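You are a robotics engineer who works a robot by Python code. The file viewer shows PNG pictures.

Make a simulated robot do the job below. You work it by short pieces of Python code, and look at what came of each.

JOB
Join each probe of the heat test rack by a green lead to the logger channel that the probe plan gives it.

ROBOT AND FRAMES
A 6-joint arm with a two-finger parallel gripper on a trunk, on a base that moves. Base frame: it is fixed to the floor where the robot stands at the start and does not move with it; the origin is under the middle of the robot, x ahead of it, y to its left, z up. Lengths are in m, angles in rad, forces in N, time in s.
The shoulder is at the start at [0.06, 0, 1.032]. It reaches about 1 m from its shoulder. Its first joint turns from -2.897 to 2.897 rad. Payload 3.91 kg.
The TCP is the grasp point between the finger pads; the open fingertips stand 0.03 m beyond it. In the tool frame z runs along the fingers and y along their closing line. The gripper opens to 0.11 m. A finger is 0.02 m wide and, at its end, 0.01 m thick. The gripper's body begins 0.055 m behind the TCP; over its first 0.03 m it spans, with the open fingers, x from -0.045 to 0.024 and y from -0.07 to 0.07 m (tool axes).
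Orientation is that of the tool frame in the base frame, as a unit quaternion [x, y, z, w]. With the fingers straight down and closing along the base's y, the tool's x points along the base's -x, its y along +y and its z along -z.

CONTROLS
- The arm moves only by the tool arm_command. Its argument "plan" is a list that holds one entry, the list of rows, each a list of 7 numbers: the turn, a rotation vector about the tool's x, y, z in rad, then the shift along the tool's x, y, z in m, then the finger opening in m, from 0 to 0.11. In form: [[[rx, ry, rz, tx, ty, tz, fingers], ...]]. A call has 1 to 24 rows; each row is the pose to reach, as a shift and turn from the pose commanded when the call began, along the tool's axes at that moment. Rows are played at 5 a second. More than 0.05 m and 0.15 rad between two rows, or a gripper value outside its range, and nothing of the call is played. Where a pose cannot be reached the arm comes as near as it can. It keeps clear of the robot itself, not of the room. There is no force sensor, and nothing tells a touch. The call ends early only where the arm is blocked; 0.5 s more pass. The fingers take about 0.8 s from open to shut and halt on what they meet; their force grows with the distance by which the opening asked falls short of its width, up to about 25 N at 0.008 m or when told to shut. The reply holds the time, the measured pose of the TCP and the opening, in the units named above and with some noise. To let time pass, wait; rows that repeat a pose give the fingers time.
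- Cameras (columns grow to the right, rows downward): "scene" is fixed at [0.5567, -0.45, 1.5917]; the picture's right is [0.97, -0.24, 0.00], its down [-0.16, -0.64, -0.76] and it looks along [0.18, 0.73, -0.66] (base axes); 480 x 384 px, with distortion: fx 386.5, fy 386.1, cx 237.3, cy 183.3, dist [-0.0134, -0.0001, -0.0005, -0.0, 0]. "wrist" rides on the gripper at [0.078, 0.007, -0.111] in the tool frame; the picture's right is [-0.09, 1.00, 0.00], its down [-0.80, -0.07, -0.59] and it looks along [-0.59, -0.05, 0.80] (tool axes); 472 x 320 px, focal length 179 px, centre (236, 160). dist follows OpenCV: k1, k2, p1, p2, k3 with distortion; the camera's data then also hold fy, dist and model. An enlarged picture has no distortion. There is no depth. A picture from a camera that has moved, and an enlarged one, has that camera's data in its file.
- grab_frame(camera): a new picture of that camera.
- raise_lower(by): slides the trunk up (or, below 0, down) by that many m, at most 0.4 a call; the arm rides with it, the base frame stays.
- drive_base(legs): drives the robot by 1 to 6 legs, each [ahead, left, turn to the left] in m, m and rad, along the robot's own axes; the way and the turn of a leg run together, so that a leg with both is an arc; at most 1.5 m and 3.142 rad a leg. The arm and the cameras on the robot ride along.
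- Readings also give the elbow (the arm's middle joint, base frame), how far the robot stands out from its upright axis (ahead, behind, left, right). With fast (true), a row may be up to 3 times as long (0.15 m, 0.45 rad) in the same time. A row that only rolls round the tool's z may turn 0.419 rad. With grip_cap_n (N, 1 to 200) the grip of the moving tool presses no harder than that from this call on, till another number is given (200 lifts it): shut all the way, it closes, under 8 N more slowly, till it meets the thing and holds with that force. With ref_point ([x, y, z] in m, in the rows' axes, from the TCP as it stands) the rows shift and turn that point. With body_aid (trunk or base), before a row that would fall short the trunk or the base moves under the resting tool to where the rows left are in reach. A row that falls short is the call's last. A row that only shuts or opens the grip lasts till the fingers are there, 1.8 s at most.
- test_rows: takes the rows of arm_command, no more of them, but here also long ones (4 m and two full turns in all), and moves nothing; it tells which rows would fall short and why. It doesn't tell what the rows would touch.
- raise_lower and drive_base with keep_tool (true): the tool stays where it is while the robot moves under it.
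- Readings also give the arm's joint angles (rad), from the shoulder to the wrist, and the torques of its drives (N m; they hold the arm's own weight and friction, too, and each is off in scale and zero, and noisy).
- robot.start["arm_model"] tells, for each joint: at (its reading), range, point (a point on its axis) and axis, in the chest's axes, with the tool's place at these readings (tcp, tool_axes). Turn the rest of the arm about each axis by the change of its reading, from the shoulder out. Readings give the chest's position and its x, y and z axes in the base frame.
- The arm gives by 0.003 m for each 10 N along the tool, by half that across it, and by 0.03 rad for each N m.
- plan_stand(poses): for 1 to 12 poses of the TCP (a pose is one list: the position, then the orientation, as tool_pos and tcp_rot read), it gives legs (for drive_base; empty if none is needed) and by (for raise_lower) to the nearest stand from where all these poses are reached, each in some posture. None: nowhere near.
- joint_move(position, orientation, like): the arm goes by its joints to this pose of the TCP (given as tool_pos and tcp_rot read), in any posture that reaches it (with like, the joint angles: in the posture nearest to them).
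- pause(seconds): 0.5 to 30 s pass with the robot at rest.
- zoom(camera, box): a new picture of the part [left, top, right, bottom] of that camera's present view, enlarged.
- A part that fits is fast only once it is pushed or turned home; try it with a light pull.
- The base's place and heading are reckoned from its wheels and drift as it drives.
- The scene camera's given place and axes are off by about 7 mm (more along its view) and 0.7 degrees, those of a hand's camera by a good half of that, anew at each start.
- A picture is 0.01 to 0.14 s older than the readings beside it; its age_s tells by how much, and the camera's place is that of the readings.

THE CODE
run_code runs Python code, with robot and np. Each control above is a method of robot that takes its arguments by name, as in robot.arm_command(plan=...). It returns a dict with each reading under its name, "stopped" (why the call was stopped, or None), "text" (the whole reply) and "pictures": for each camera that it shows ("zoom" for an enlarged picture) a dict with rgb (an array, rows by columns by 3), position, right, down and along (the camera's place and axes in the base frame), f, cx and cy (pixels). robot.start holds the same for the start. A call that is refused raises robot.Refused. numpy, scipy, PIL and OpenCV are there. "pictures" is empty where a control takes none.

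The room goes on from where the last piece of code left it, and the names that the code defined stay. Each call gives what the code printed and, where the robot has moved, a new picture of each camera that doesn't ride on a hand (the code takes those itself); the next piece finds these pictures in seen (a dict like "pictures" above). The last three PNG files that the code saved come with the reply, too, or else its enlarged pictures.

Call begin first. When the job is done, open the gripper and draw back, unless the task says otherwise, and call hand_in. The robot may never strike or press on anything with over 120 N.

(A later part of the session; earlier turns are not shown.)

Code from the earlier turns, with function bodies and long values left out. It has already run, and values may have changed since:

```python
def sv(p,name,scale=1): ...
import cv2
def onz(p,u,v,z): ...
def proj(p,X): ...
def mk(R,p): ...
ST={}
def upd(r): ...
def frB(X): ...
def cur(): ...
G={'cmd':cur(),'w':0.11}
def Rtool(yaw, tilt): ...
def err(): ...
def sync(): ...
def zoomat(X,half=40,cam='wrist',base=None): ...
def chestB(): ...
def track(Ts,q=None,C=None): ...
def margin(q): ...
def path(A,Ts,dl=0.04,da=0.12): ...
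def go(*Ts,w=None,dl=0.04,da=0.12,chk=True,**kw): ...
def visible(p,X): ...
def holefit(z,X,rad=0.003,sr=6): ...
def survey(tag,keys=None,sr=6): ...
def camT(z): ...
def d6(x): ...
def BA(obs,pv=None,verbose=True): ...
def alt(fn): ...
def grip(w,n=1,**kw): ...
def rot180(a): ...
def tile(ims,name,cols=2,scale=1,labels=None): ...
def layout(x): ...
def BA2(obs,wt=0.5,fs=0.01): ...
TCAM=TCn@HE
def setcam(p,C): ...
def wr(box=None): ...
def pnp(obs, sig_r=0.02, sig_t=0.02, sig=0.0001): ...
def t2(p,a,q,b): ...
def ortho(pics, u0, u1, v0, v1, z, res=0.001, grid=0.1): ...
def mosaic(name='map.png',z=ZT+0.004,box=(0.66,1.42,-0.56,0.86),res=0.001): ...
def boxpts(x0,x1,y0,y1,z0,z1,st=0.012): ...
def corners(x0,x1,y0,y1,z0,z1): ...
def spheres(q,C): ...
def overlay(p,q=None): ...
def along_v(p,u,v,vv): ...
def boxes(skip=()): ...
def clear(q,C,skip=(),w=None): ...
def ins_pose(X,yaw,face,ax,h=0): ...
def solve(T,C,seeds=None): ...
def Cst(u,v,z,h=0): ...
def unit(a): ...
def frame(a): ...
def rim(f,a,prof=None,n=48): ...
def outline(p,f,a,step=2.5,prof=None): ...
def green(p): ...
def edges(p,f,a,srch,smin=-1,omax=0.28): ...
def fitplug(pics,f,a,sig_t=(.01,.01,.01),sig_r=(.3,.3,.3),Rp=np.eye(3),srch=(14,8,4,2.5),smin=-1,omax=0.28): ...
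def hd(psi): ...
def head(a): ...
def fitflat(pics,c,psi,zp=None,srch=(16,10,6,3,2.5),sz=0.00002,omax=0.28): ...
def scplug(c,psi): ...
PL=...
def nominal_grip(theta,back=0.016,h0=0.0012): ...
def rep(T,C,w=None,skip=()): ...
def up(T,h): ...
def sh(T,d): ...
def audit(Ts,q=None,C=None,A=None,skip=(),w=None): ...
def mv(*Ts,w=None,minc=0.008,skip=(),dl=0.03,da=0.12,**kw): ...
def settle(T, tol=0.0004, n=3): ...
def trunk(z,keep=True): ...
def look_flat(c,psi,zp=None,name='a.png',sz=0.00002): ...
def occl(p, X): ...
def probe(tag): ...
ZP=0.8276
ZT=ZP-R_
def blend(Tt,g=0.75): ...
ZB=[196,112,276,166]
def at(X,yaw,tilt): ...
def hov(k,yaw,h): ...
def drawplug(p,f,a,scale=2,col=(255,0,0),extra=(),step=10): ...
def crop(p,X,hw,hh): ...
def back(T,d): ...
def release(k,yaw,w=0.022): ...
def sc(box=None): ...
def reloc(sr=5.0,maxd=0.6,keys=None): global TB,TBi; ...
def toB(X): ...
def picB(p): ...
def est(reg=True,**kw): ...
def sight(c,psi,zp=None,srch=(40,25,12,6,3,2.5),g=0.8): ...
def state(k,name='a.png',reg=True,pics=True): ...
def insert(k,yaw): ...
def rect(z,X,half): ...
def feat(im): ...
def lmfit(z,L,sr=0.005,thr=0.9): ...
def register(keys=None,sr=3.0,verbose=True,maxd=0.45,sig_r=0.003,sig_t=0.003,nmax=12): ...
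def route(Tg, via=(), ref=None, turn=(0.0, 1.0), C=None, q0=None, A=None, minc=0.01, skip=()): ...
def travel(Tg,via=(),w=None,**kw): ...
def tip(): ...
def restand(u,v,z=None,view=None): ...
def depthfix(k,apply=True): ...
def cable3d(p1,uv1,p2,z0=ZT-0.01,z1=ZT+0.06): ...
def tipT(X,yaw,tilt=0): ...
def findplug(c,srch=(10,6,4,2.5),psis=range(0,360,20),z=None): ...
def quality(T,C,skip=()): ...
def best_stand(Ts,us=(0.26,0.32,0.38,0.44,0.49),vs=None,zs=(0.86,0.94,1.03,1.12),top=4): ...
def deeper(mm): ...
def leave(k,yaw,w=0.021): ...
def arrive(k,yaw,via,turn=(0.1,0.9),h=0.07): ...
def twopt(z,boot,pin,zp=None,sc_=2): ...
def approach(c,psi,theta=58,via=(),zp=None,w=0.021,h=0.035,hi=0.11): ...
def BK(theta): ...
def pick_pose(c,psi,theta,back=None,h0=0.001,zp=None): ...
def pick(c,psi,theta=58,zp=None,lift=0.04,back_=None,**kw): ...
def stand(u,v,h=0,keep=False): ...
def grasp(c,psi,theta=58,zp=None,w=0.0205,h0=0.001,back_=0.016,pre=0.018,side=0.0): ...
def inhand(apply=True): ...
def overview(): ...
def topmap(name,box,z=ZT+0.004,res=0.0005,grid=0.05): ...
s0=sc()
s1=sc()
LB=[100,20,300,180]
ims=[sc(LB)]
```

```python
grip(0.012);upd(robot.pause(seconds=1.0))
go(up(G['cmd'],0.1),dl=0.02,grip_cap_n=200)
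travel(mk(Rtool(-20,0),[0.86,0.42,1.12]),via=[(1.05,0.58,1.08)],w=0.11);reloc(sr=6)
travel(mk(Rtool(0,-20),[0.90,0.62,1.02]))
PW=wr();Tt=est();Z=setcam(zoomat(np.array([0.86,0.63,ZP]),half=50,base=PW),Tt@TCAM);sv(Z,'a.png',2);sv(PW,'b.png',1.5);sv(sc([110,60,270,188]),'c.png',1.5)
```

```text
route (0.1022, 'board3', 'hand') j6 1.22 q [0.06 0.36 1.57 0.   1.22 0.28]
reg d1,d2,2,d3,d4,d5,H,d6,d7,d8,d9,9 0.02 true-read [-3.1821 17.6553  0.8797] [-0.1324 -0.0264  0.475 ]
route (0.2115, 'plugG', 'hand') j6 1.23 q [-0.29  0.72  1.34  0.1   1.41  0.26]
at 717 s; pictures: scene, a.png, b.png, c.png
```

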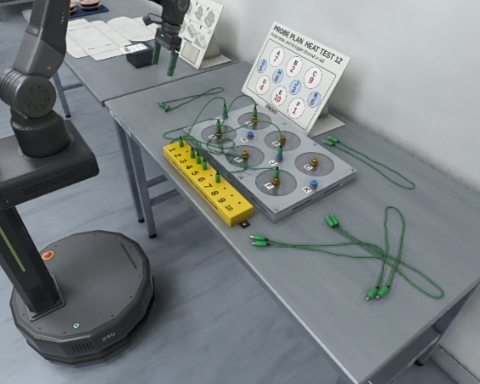

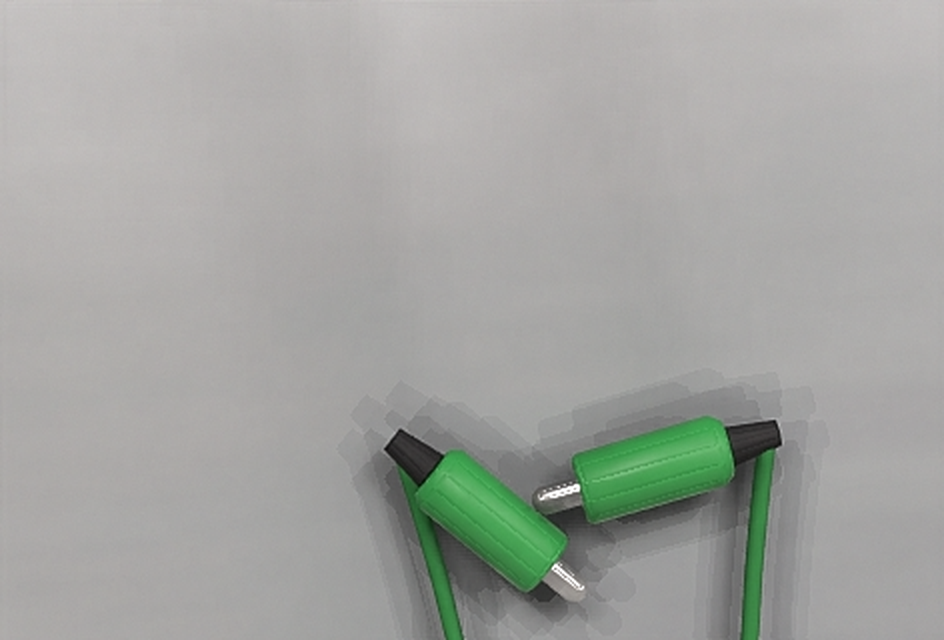

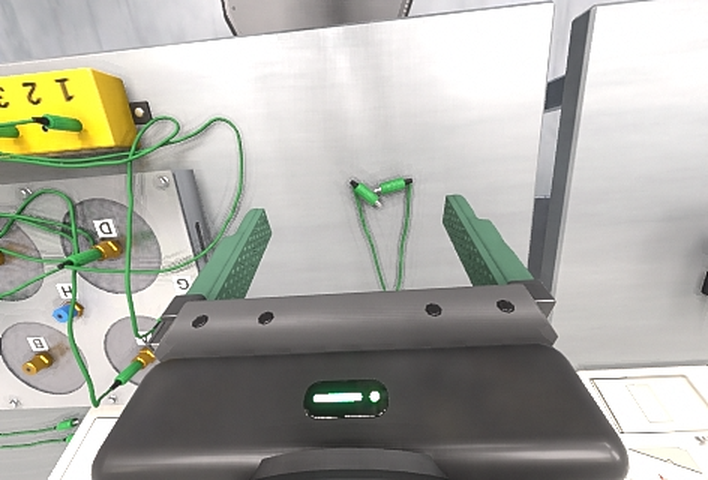

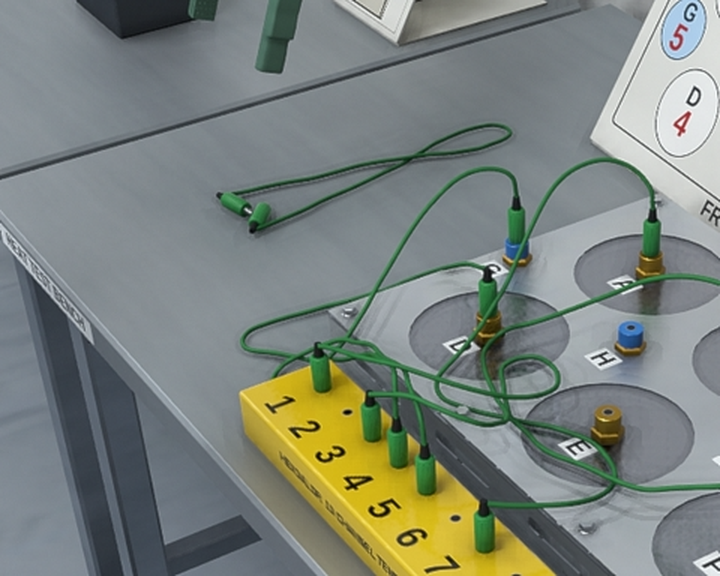

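```python
PL['P3o']=twopt(Z,(780,432),(533,499));PL['P3i']=twopt(Z,(393,440),(582,596))
def transit(v,u=0.38,z=1.08):
    # hand high in front of the base, then drive along the bench and relocalise
    C=chestB();travel(mk(Rtool(0,0),[C[0,3]+0.42,C[1,3],1.2]),w=0.11)
    if C[0,3]>0.42: stand(0.38,C[1,3])
    stand(min(u,0.40),v);trunk(z)
    travel(mk(Rtool(0,0),[0.84,float(np.clip(v,0.0,0.3)),1.17]));reloc(sr=8)
    if u>0.40:
        stand(u,v);reloc(sr=5)
    print(chestB()[:3,3])
mv(up(G['cmd'],0.12));transit(-0.2)
travel(mk(Rtool(0,-25),[1.03,-0.30,1.10]),w=0.11)
PM=topmap('a.png',(0.72,1.2,-0.53,-0.04))
tile([sc([345,225,425,289])],'b.png',scale=2)
```

```text
[0.8898 0.6625 0.8276] -77.9 ([88], 0.16) len 48.3
[0.8969 0.6294 0.8276] 47.4 ([81], 0.2) len 47.5
route (0.3133, 'table', 'arm15') j6 1.42 q [-0.18  0.13  1.59  0.    1.42  0.18]
chest [ 0.3864 -0.1909  1.0768]
route (0.3054, 'table', 'arm15') j6 1.36 q [-0.6   0.33  1.45  0.    1.36  0.6 ]
reg d10,d9,10,9,d8,8,d7,d6,6,lF,d5,E 0.02 true-read [ -5.1637 -14.4299   1.7156] [0.0451 0.186  0.3997]
[ 0.3832 -0.2066  1.0768]
route (0.2607, 'wall', 'arm5') j6 1.39 q [ 0.05  0.96  0.7  -0.02  1.92 -0.05]
at 730 s; pictures: scene, a.png, b.png
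```

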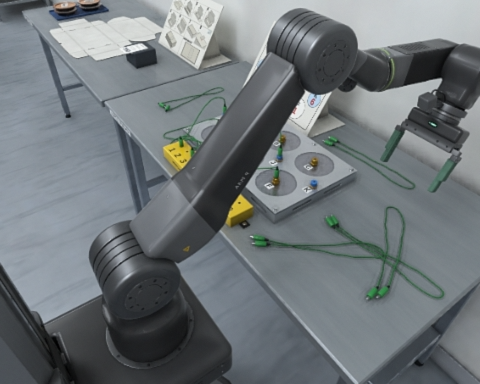

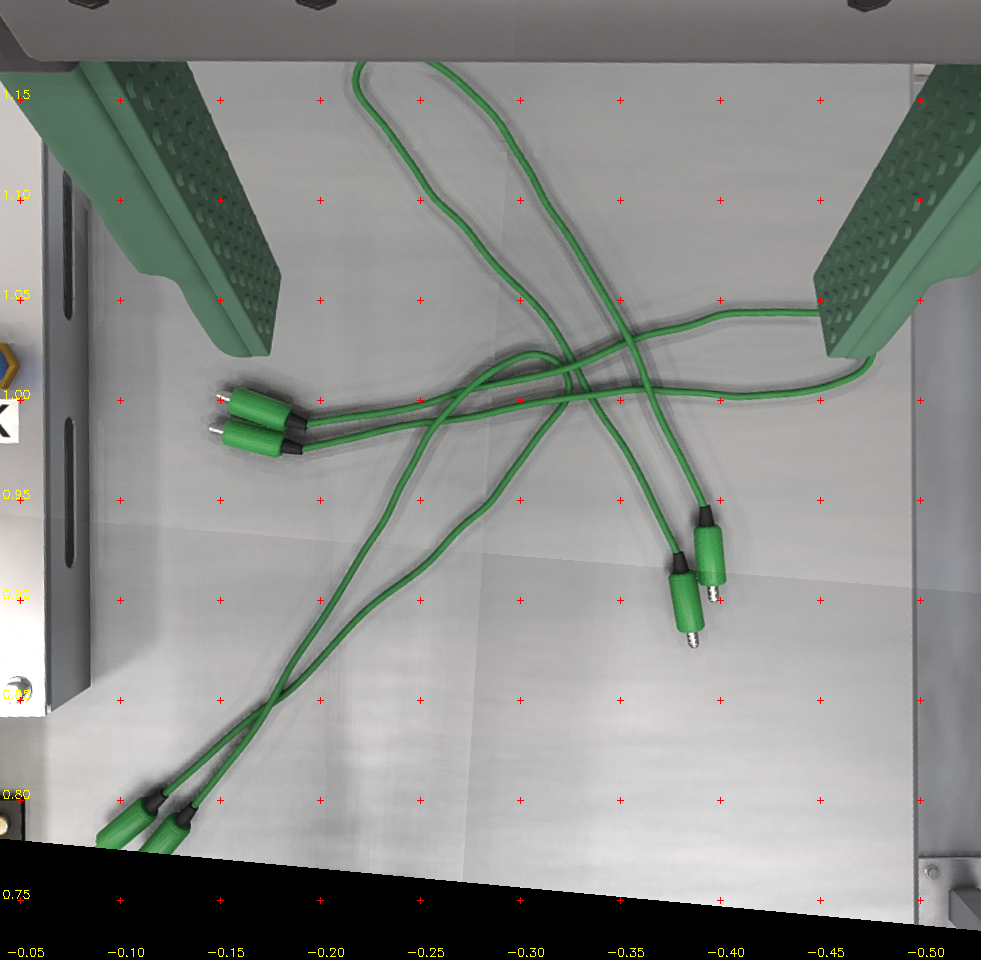

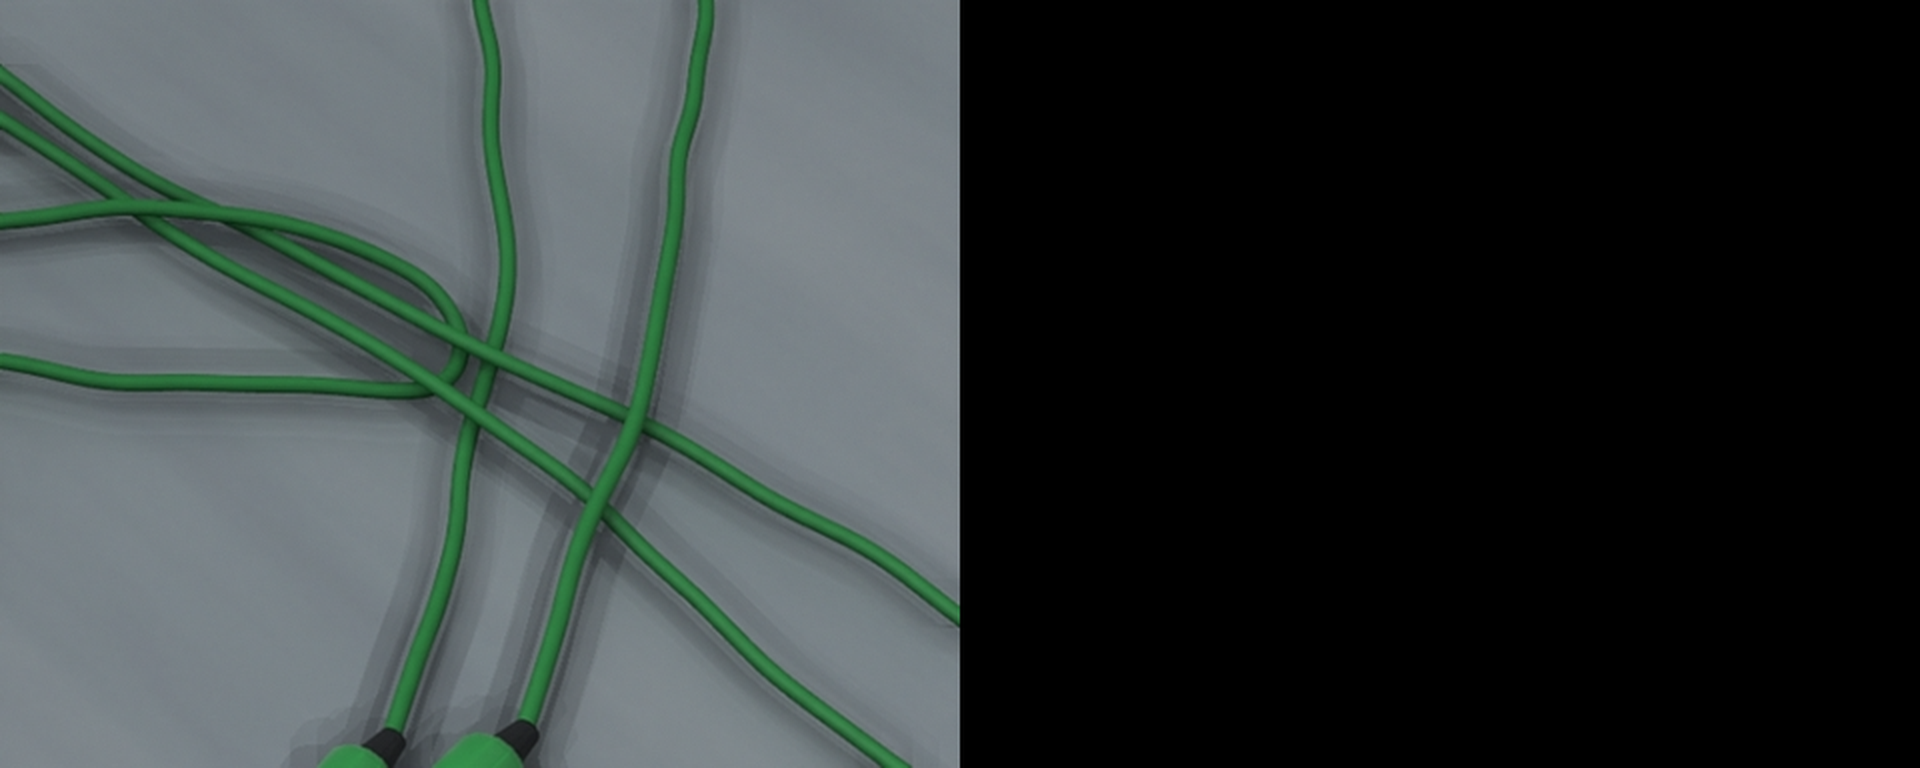

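```python
def cablegrip(X,yaw,w=0.014,cap=14,dz=0.0002):
    X=np.array([X[0],X[1],ZT+dz])
    travel(tipT(X+[0,0,0.08],yaw),w=w)
    mv(tipT(X+[0,0,0.03],yaw));blend(est(),0.7)
    mv(tipT(X+[0,0,0.014],yaw),dl=0.01);z=wr(ZB);im=z['rgb'].copy()
    cv2.drawMarker(im,tuple(int(v) for v in proj(z,X+[0,0,0.003])[0]),(255,0,0),0,9,1)
    return X,im
Xc,im=cablegrip((1.0435,-0.435),-90)
tile([im,wr()],'a.png',scale=1.5)
```

```text
route (0.1652, 'table', 'hand') j6 1.1 q [0.27 1.02 1.01 0.   1.1  1.31]
at 737 s; pictures: scene, a.png
```

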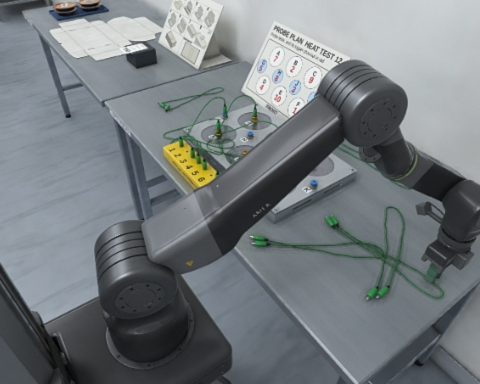

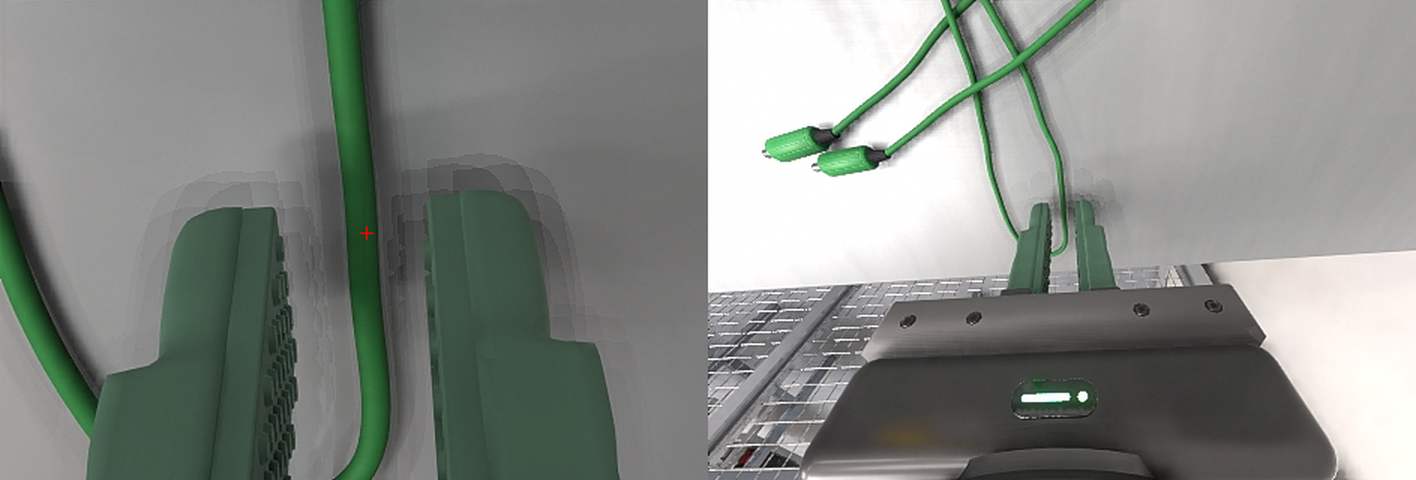

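```python
go(tipT(Xc,-90),dl=0.006);grip(0.0,grip_cap_n=14);print(ST['width'])
ims=[]
for X,t in(([1.045,-0.44,0.88],5),([1.04,-0.42,0.97],15),([1.035,-0.40,1.04],25),([1.03,-0.38,1.10],30),([1.03,-0.36,1.15],30),([1.03,-0.35,1.19],30)):
    mv(tipT(X,-90+t,t),dl=0.008);upd(robot.pause(seconds=0.5));ims.append(sc([240,160,470,344]))
print(ST['width']);tile(ims,'a.png',cols=3,scale=1.1)
```

```text
0.0028
0.0028
at 758 s; pictures: scene, a.png
```

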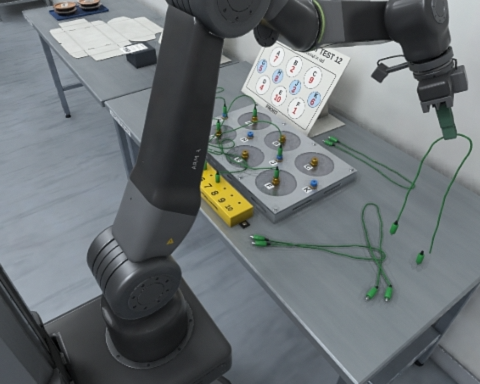

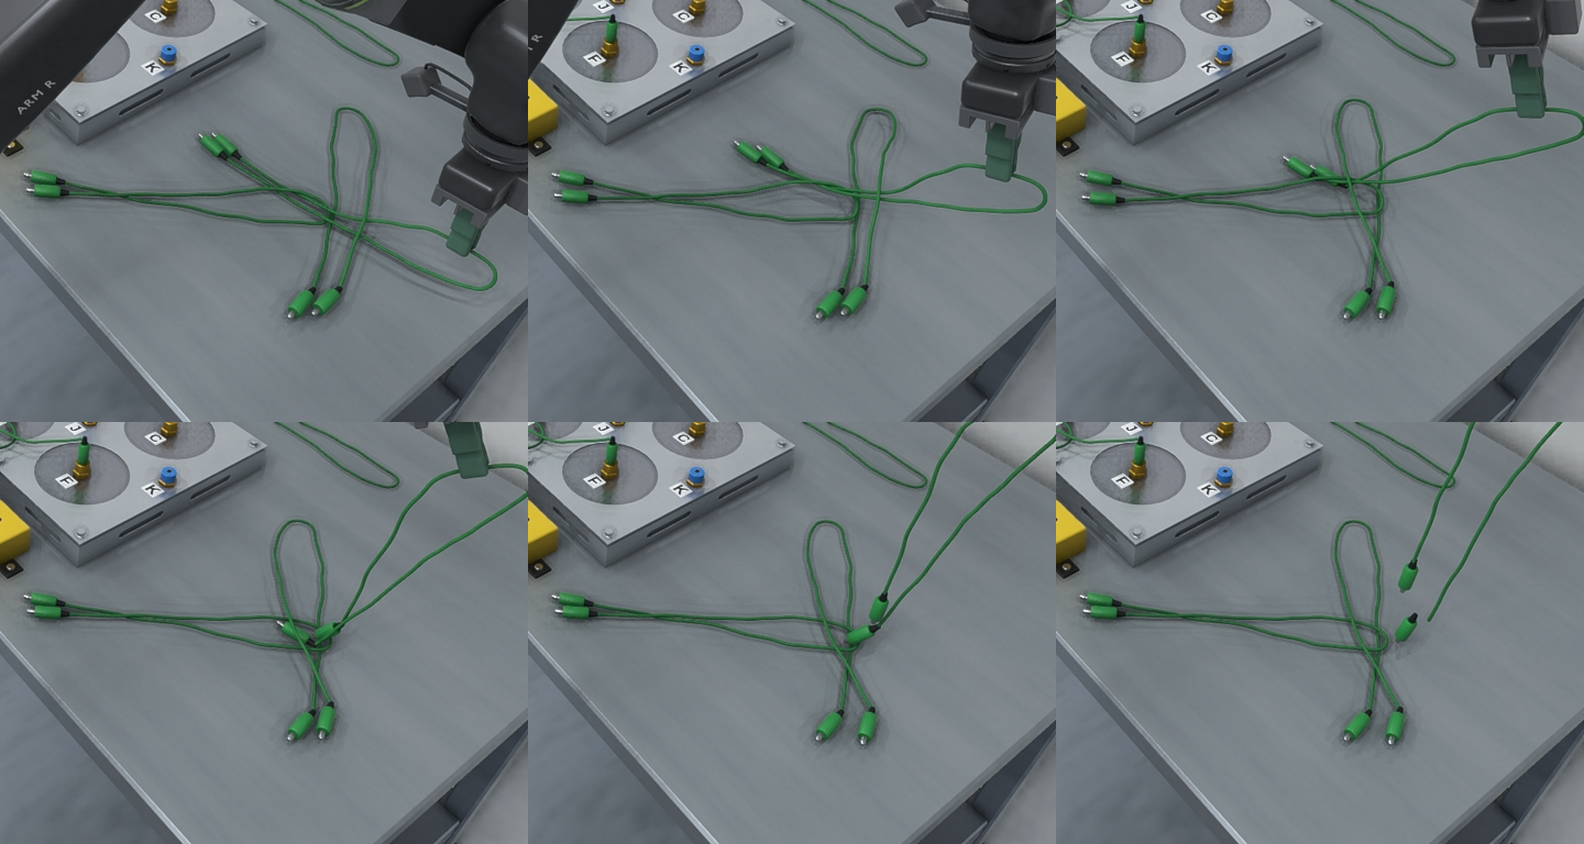

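```python
r=robot.pause(seconds=1.0)
print(r['text'][:1500])
import inspect
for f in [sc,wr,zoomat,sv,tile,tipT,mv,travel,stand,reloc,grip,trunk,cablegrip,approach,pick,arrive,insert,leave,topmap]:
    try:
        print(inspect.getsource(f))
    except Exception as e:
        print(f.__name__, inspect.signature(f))
```

```text
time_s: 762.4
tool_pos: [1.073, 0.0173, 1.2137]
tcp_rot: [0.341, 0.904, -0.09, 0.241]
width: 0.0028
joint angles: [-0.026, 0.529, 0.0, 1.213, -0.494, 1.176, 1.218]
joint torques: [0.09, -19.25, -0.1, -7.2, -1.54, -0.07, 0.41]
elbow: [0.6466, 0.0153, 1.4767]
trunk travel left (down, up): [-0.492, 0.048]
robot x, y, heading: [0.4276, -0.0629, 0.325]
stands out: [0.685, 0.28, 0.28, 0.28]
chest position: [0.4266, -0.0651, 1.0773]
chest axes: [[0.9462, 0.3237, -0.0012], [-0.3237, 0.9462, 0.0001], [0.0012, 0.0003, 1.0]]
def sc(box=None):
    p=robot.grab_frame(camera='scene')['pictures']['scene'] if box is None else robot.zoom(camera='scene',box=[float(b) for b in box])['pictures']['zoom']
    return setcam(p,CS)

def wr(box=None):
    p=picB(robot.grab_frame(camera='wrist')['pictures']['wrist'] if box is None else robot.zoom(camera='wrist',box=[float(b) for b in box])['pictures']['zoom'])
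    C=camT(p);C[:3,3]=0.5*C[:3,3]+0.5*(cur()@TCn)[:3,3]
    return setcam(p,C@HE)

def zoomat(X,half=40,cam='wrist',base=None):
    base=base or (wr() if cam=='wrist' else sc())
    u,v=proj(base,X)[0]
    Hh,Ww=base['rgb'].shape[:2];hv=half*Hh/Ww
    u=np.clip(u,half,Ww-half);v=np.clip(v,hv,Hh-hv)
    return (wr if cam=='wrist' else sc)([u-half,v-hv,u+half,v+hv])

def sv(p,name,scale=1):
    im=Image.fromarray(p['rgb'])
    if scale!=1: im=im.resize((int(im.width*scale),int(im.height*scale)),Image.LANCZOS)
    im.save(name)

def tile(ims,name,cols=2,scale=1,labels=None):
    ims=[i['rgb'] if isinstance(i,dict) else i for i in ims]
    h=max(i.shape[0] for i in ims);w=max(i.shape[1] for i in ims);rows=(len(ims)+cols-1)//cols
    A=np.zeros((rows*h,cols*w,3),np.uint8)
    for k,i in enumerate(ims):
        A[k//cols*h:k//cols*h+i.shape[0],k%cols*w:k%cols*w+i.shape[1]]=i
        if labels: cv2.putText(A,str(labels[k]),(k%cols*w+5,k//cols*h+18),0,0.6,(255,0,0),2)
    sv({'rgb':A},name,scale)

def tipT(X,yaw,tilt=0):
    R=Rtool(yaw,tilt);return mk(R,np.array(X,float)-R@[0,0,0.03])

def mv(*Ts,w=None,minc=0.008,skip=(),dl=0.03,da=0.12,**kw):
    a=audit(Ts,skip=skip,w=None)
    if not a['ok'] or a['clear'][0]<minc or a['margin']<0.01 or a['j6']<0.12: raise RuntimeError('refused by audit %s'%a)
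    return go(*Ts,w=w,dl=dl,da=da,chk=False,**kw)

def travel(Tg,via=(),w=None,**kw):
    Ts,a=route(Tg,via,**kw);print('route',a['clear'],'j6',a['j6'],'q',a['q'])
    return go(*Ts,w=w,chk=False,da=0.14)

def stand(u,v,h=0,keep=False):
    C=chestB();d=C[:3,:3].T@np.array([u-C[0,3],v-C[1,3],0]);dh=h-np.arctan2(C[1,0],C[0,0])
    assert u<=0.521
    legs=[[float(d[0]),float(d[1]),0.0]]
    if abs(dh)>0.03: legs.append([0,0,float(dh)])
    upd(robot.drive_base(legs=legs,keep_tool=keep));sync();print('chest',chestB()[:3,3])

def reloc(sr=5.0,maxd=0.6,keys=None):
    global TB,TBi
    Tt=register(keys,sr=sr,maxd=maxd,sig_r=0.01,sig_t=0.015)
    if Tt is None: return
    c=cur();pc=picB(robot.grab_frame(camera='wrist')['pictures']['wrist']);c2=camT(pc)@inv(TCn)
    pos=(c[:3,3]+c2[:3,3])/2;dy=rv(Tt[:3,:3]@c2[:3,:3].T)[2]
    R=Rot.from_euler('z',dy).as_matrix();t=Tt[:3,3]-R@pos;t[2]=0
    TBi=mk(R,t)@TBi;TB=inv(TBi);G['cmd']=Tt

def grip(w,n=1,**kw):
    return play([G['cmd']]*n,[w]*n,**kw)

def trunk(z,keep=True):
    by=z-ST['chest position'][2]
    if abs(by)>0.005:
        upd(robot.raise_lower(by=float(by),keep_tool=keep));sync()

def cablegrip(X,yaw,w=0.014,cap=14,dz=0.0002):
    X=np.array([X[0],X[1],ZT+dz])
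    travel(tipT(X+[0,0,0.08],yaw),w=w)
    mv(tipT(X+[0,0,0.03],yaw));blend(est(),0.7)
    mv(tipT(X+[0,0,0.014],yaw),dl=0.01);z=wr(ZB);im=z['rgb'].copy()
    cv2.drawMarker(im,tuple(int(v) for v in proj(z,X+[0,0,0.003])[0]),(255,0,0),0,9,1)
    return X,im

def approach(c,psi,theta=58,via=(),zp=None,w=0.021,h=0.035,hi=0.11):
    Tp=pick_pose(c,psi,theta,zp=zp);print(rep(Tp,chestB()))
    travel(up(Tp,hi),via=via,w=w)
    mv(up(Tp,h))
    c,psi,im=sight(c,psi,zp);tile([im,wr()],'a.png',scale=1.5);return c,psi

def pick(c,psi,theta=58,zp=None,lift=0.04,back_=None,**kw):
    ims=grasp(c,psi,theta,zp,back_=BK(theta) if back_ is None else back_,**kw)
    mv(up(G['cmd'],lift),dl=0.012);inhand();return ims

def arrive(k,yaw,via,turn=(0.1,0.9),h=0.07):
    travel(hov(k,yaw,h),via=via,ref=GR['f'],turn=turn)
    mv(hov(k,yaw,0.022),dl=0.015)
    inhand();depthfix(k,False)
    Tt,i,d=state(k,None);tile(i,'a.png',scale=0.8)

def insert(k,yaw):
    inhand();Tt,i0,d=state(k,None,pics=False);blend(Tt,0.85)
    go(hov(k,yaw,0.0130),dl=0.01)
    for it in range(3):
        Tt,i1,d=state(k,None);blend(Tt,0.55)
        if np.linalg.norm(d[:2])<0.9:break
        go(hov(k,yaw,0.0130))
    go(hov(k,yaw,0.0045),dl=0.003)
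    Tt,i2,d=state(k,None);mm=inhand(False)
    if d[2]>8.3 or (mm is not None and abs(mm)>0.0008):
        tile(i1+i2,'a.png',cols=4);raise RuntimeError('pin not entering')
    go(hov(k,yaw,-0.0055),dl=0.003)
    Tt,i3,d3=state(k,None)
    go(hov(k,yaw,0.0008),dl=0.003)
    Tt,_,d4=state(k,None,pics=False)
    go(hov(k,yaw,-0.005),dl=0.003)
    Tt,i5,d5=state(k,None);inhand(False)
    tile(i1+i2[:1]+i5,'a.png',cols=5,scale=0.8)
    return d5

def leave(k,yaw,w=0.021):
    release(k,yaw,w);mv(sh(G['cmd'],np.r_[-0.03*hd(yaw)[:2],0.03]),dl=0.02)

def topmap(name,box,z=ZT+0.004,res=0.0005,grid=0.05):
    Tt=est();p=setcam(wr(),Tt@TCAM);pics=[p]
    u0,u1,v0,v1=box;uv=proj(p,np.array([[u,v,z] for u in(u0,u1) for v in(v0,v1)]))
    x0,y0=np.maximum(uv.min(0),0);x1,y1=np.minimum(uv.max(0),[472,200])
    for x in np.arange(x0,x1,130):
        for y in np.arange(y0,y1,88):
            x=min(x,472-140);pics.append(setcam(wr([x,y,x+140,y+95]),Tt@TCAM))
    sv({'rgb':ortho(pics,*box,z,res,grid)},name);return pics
at 763 s; pictures: scene
```

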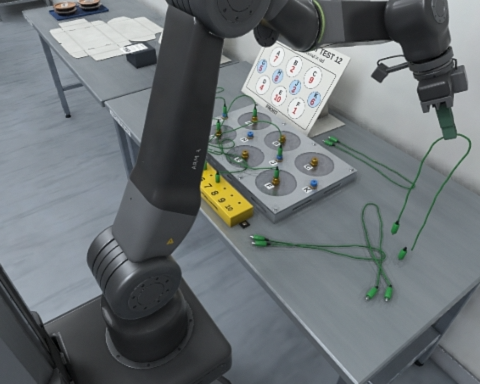

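```python
z=sc([370,205,450,269]);sv(z,'a.png',2)
z2=sc([330,100,480,320]);sv(z2,'b.png',2)
print(G['cmd'][:3,3])
```

```text
[ 1.0225 -0.337   1.216 ]
at 766 s; pictures: a.png, b.png
```

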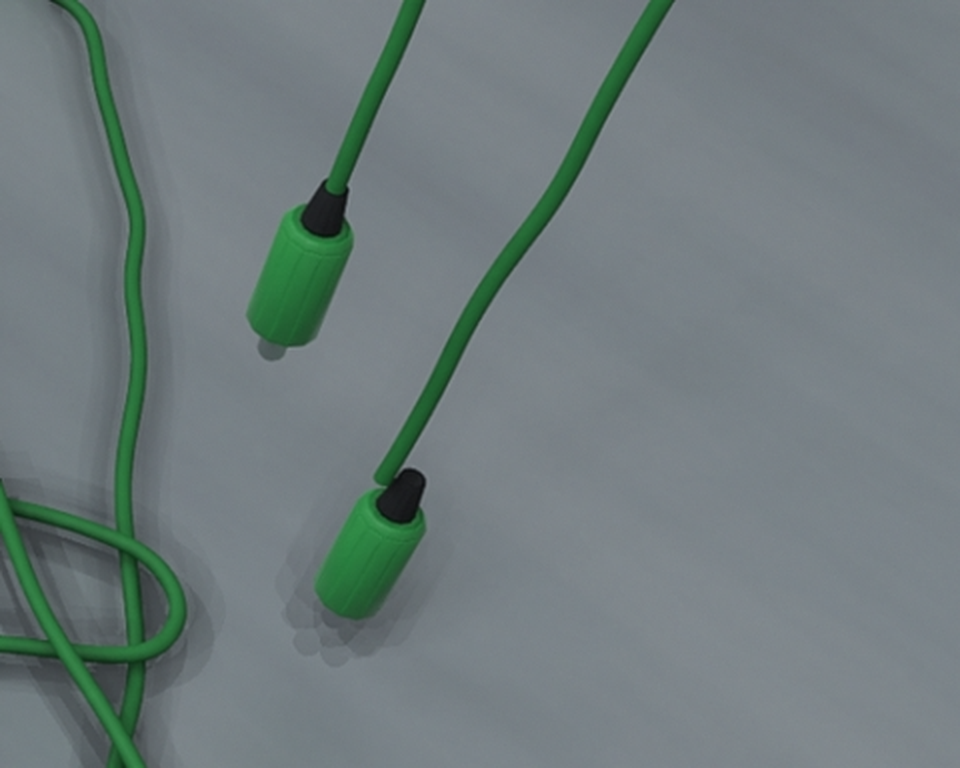

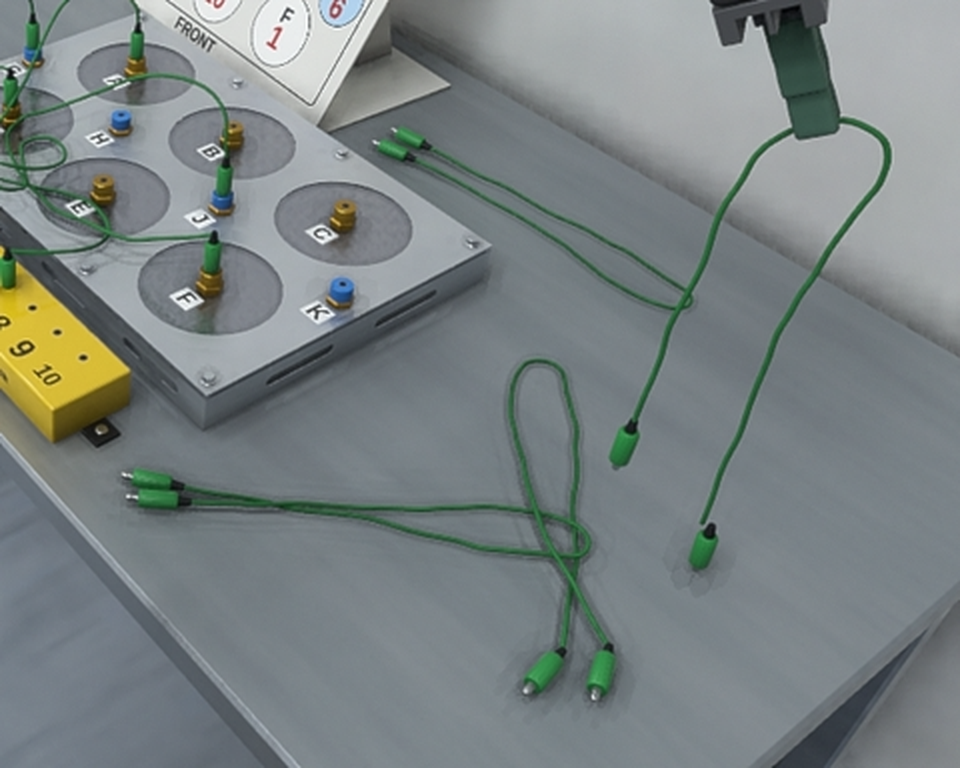

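```python
ims=[]
for i in range(6):
    ims.append(sc([385,228,425,268]));robot.pause(seconds=0.5)
tile(ims,'a.png',cols=3,scale=0.8)
```

```text
at 776 s; pictures: scene, a.png
```

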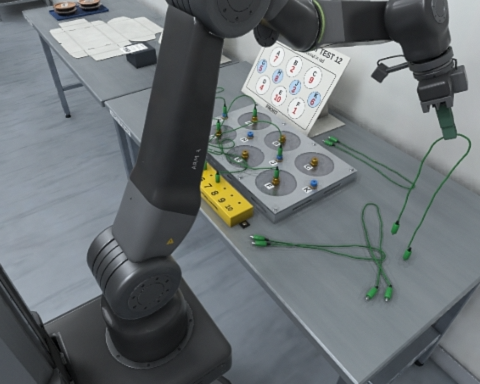

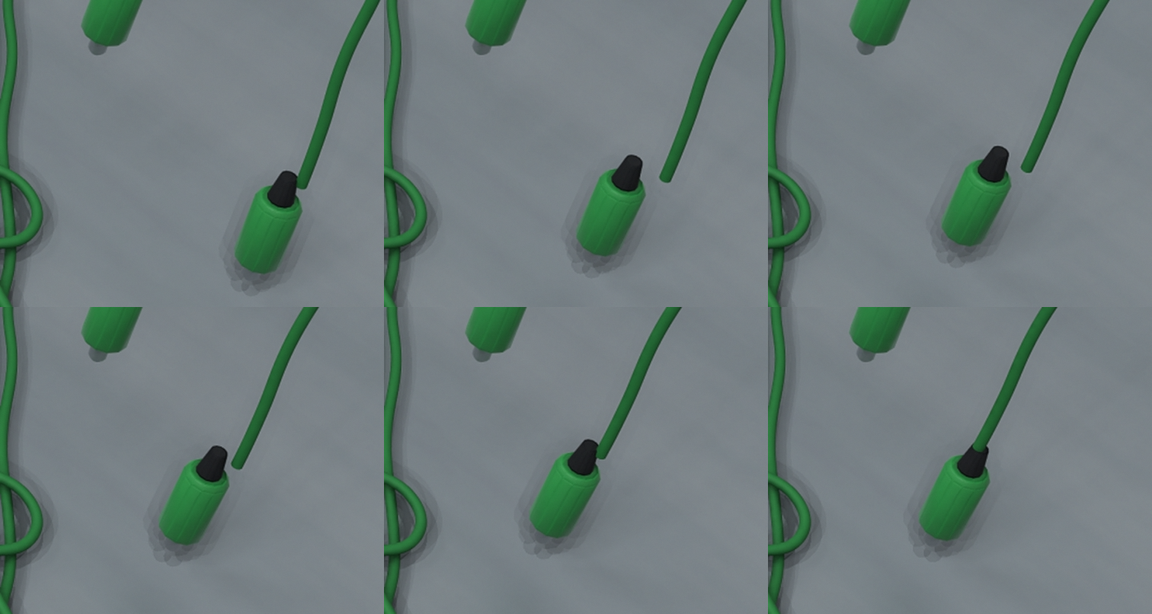

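```python
for st in [(0.383,-0.207,1.077),(0.5,-0.14,1.077)]:
    for X,yaw,t in [([1.28,-0.37,1.19],-60,30),([1.28,-0.37,1.19],-50,45),([1.25,-0.37,1.12],-60,30),([1.0,-0.42,0.826],-60,20)]:
        print(st,X,rep(tipT(X,yaw,t),Cst(*st)))
    print('pick',rep(pick_pose(np.array([1.28,-0.37]),np.radians(10),58),Cst(*st)))
```

```text
(0.383, -0.207, 1.077) [1.28, -0.37, 1.19] []
(0.383, -0.207, 1.077) [1.28, -0.37, 1.19] [([-0.02, 1.17, 0.19, -0.61, 1.28, 0.92], (0.1236, 'wall', 'hand'))]
(0.383, -0.207, 1.077) [1.25, -0.37, 1.12] [([0.0, 1.27, 0.05, -0.45, 1.55, 0.99], (0.1298, 'wall', 'hand'))]
(0.383, -0.207, 1.077) [1.0, -0.42, 0.826] [([0.17, 1.01, 1.52, -0.63, 0.46, 1.42], (0.0765, 'table', 'hand'))]
pick [([0.22, 1.33, 0.76, 1.29, 0.2, 1.74], (0.0235, 'table', 'hand'))]
(0.5, -0.14, 1.077) [1.28, -0.37, 1.19] [([0.1, 0.92, 0.54, -0.43, 1.37, 0.96], (0.0998, 'wall', 'hand'))]
(0.5, -0.14, 1.077) [1.28, -0.37, 1.19] [([0.08, 0.78, 0.94, -0.68, 0.93, 1.07], (0.1236, 'wall', 'hand'))]
(0.5, -0.14, 1.077) [1.25, -0.37, 1.12] [([0.11, 0.85, 0.87, -0.46, 1.13, 1.07], (0.1298, 'wall', 'hand'))]
(0.5, -0.14, 1.077) [1.0, -0.42, 0.826] [([0.43, 0.92, 1.85, -1.17, 0.22, 1.75], (0.0765, 'table', 'hand'))]
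pick [([0.45, 1.2, 1.11, 1.89, 0.4, 0.98], (0.0235, 'table', 'hand'))]
at 776 s; pictures: none, as the robot has not moved
```

```python
stand(0.383,-0.135,keep=True);stand(0.48,-0.135,keep=True)
print(cur()[:3,3])
mv(tipT([1.25,-0.37,1.19],-62,32),dl=0.02)
sv(sc([300,60,480,300]),'a.png',2)
```

```text
chest [ 0.3828 -0.1337  1.0779]
chest [ 0.4772 -0.1336  1.0764]
[ 1.018  -0.3354  1.2154]
at 787 s; pictures: scene, a.png
```

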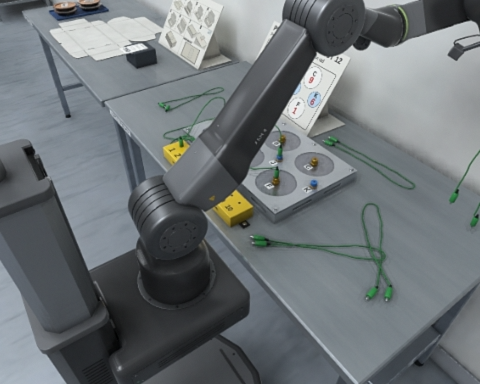

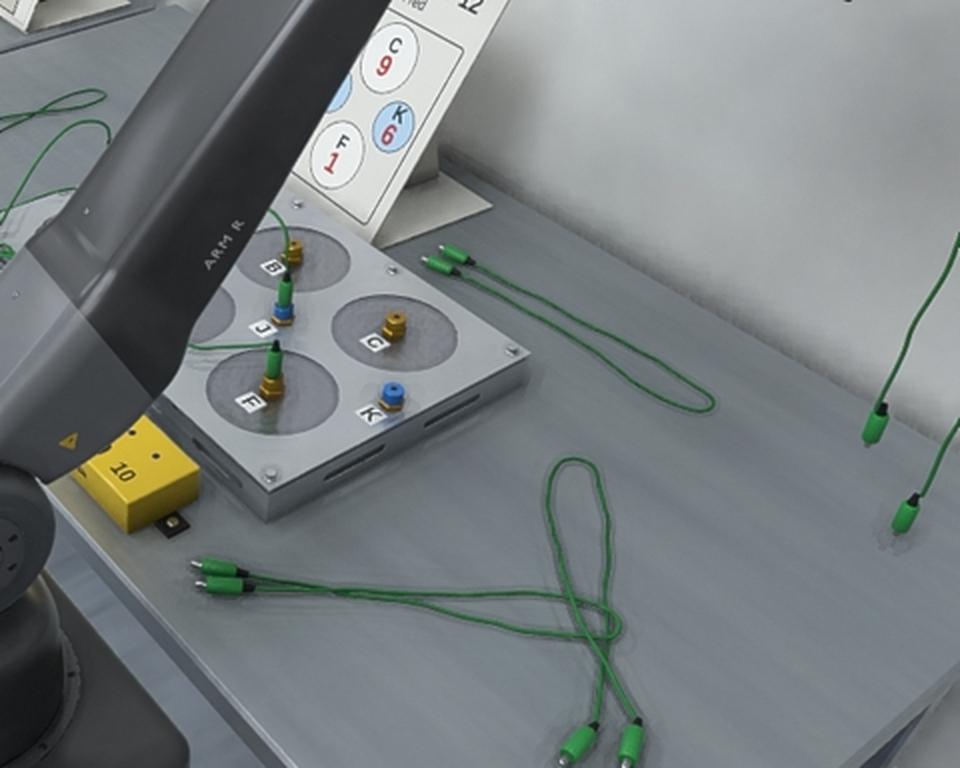

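```python
z=sc([300,60,480,300])
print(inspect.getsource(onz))
print(onz(z,[895/2,540/2],ZT))
mv(tipT([1.25,-0.35,1.19],-65,32),dl=0.015)
mv(tipT([1.235,-0.35,1.15],-65,32),dl=0.012)
z=sc([330,130,480,310]);sv(z,'a.png',2)
```

```text
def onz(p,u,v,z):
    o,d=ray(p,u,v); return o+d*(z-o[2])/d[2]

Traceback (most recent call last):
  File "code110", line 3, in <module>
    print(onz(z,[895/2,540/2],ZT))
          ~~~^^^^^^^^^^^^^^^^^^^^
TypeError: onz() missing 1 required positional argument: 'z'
at 790 s; pictures: 3026_zoom.png
```

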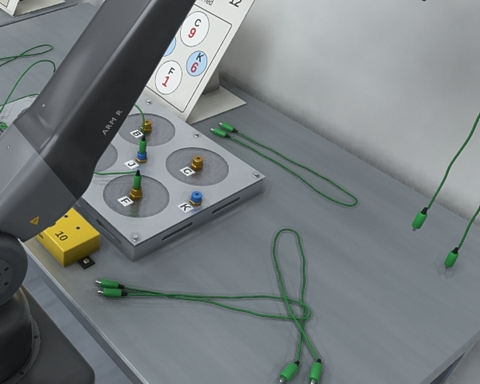

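```python
print(onz(z,895/2,540/2,ZT))
mv(tipT([1.25,-0.35,1.19],-65,32),dl=0.015)
mv(tipT([1.235,-0.35,1.15],-65,32),dl=0.012)
z=sc([330,130,480,310]);sv(z,'a.png',2)
```

```text
[ 1.2795 -0.3974  0.8208]
at 796 s; pictures: scene, a.png
```

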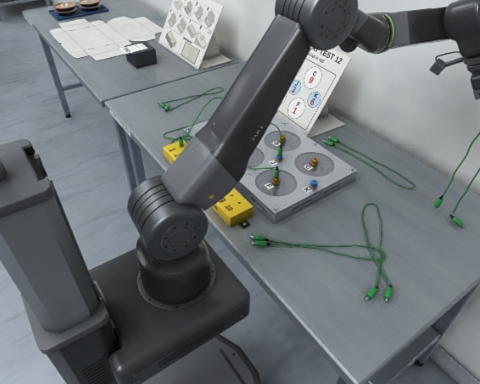

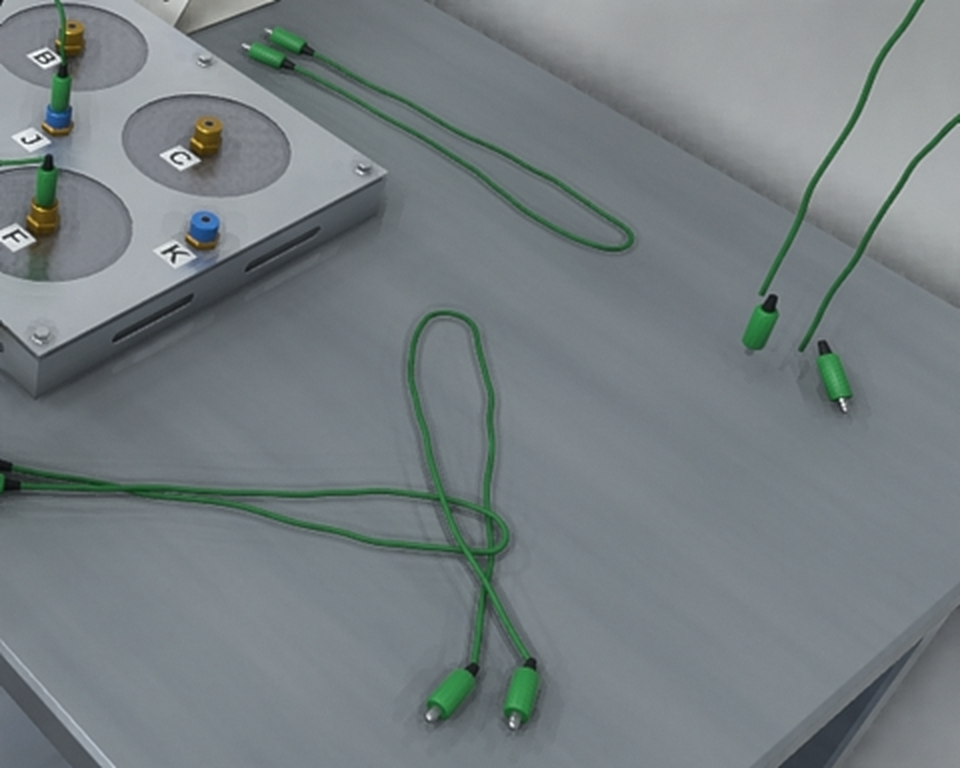

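```python
mv(tipT([1.22,-0.345,1.09],-65,32),tipT([1.16,-0.36,1.05],-65,30),tipT([1.08,-0.39,0.98],-65,28),dl=0.015)
z=sc([330,130,480,310]);sv(z,'a.png',2)
```

```text
at 804 s; pictures: scene, a.png
```

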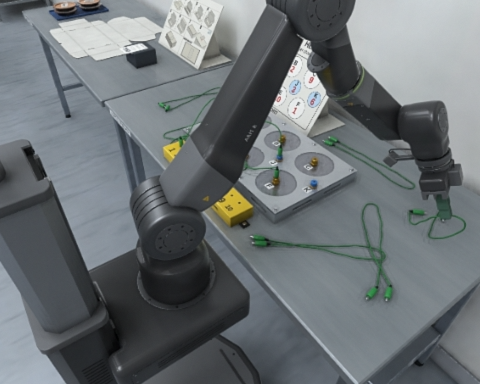

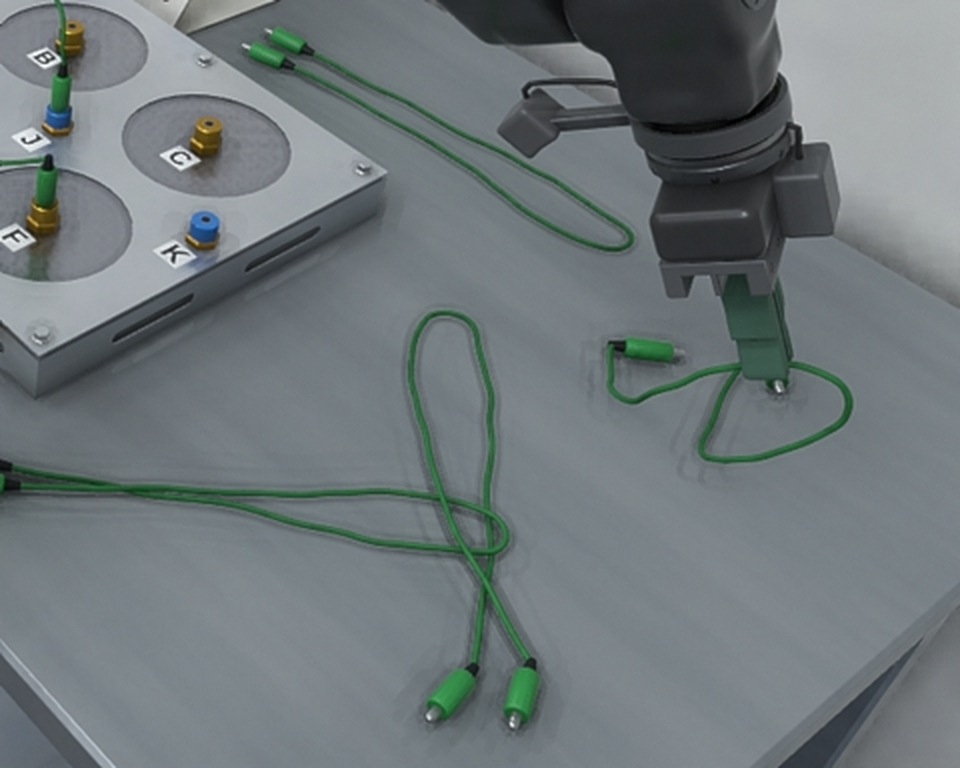

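```python
for t in [28,15,5]:
    a=audit([tipT([1.02,-0.41,0.90],-65,t),tipT([1.0,-0.42,0.828],-65,t)]);print(t,{k:v for k,v in a.items() if k!='Q'})
```

```text
28 {'ok': True, 'clear': (0.0705, 'table', 'hand'), 'j6': 0.31, 'margin': 0.67, 'q': array([ 0.44,  0.95,  1.85, -1.7 ,  0.31,  2.34])}
15 {'ok': True, 'clear': (0.0828, 'table', 'hand'), 'j6': 0.41, 'margin': 1.01, 'q': array([ 0.37,  0.94,  1.64, -0.47,  0.41,  1.18])}
5 {'ok': True, 'clear': (0.0897, 'table', 'hand'), 'j6': 0.64, 'margin': 1.1, 'q': array([ 0.41,  0.96,  1.48, -0.1 ,  0.64,  0.8 ])}
at 804 s; pictures: none, as the robot has not moved
```

```python
mv(tipT([1.02,-0.41,0.90],-65,15),tipT([1.0,-0.42,0.828],-65,12),dl=0.015)
z=sc([330,150,480,330]);sv(z,'a.png',2)
```

```text
at 807 s; pictures: scene, a.png
```

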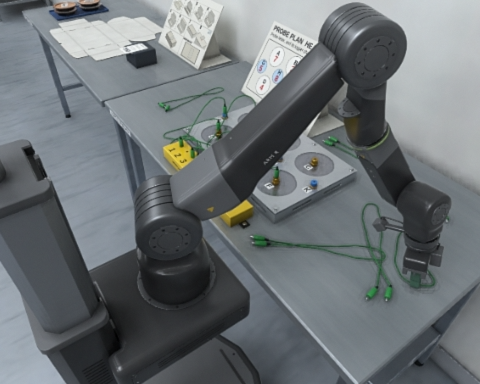

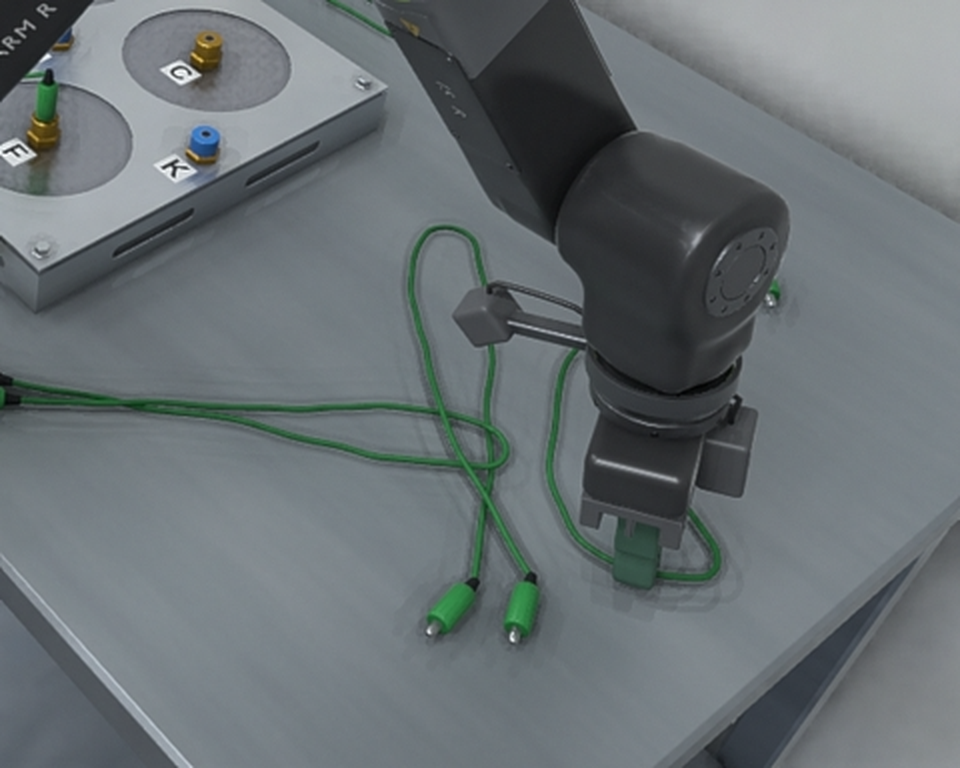

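```python
grip(0.012,n=3)
go(up(G['cmd'],0.04),dl=0.015,grip_cap_n=200)
sv(sc([330,150,480,330]),'a.png',2)
travel(mk(Rtool(0,-25),[1.05,-0.30,1.10]),via=[(1.0,-0.40,0.98)])
reloc(sr=8.0)
pics=topmap('b.png',(0.72,1.42,-0.5,-0.05),res=0.0006)
```

```text
route (0.1419, 'table', 'hand') j6 0.66 q [ 0.17  0.81  0.98 -0.07  1.78 -0.17]
reg K,lK,C,lC,lF,lJ 0.02 true-read [ 2.0714 -0.1855  1.5935] [-0.0858 -0.0398  0.059 ]
at 812 s; pictures: scene, a.png, b.png
```

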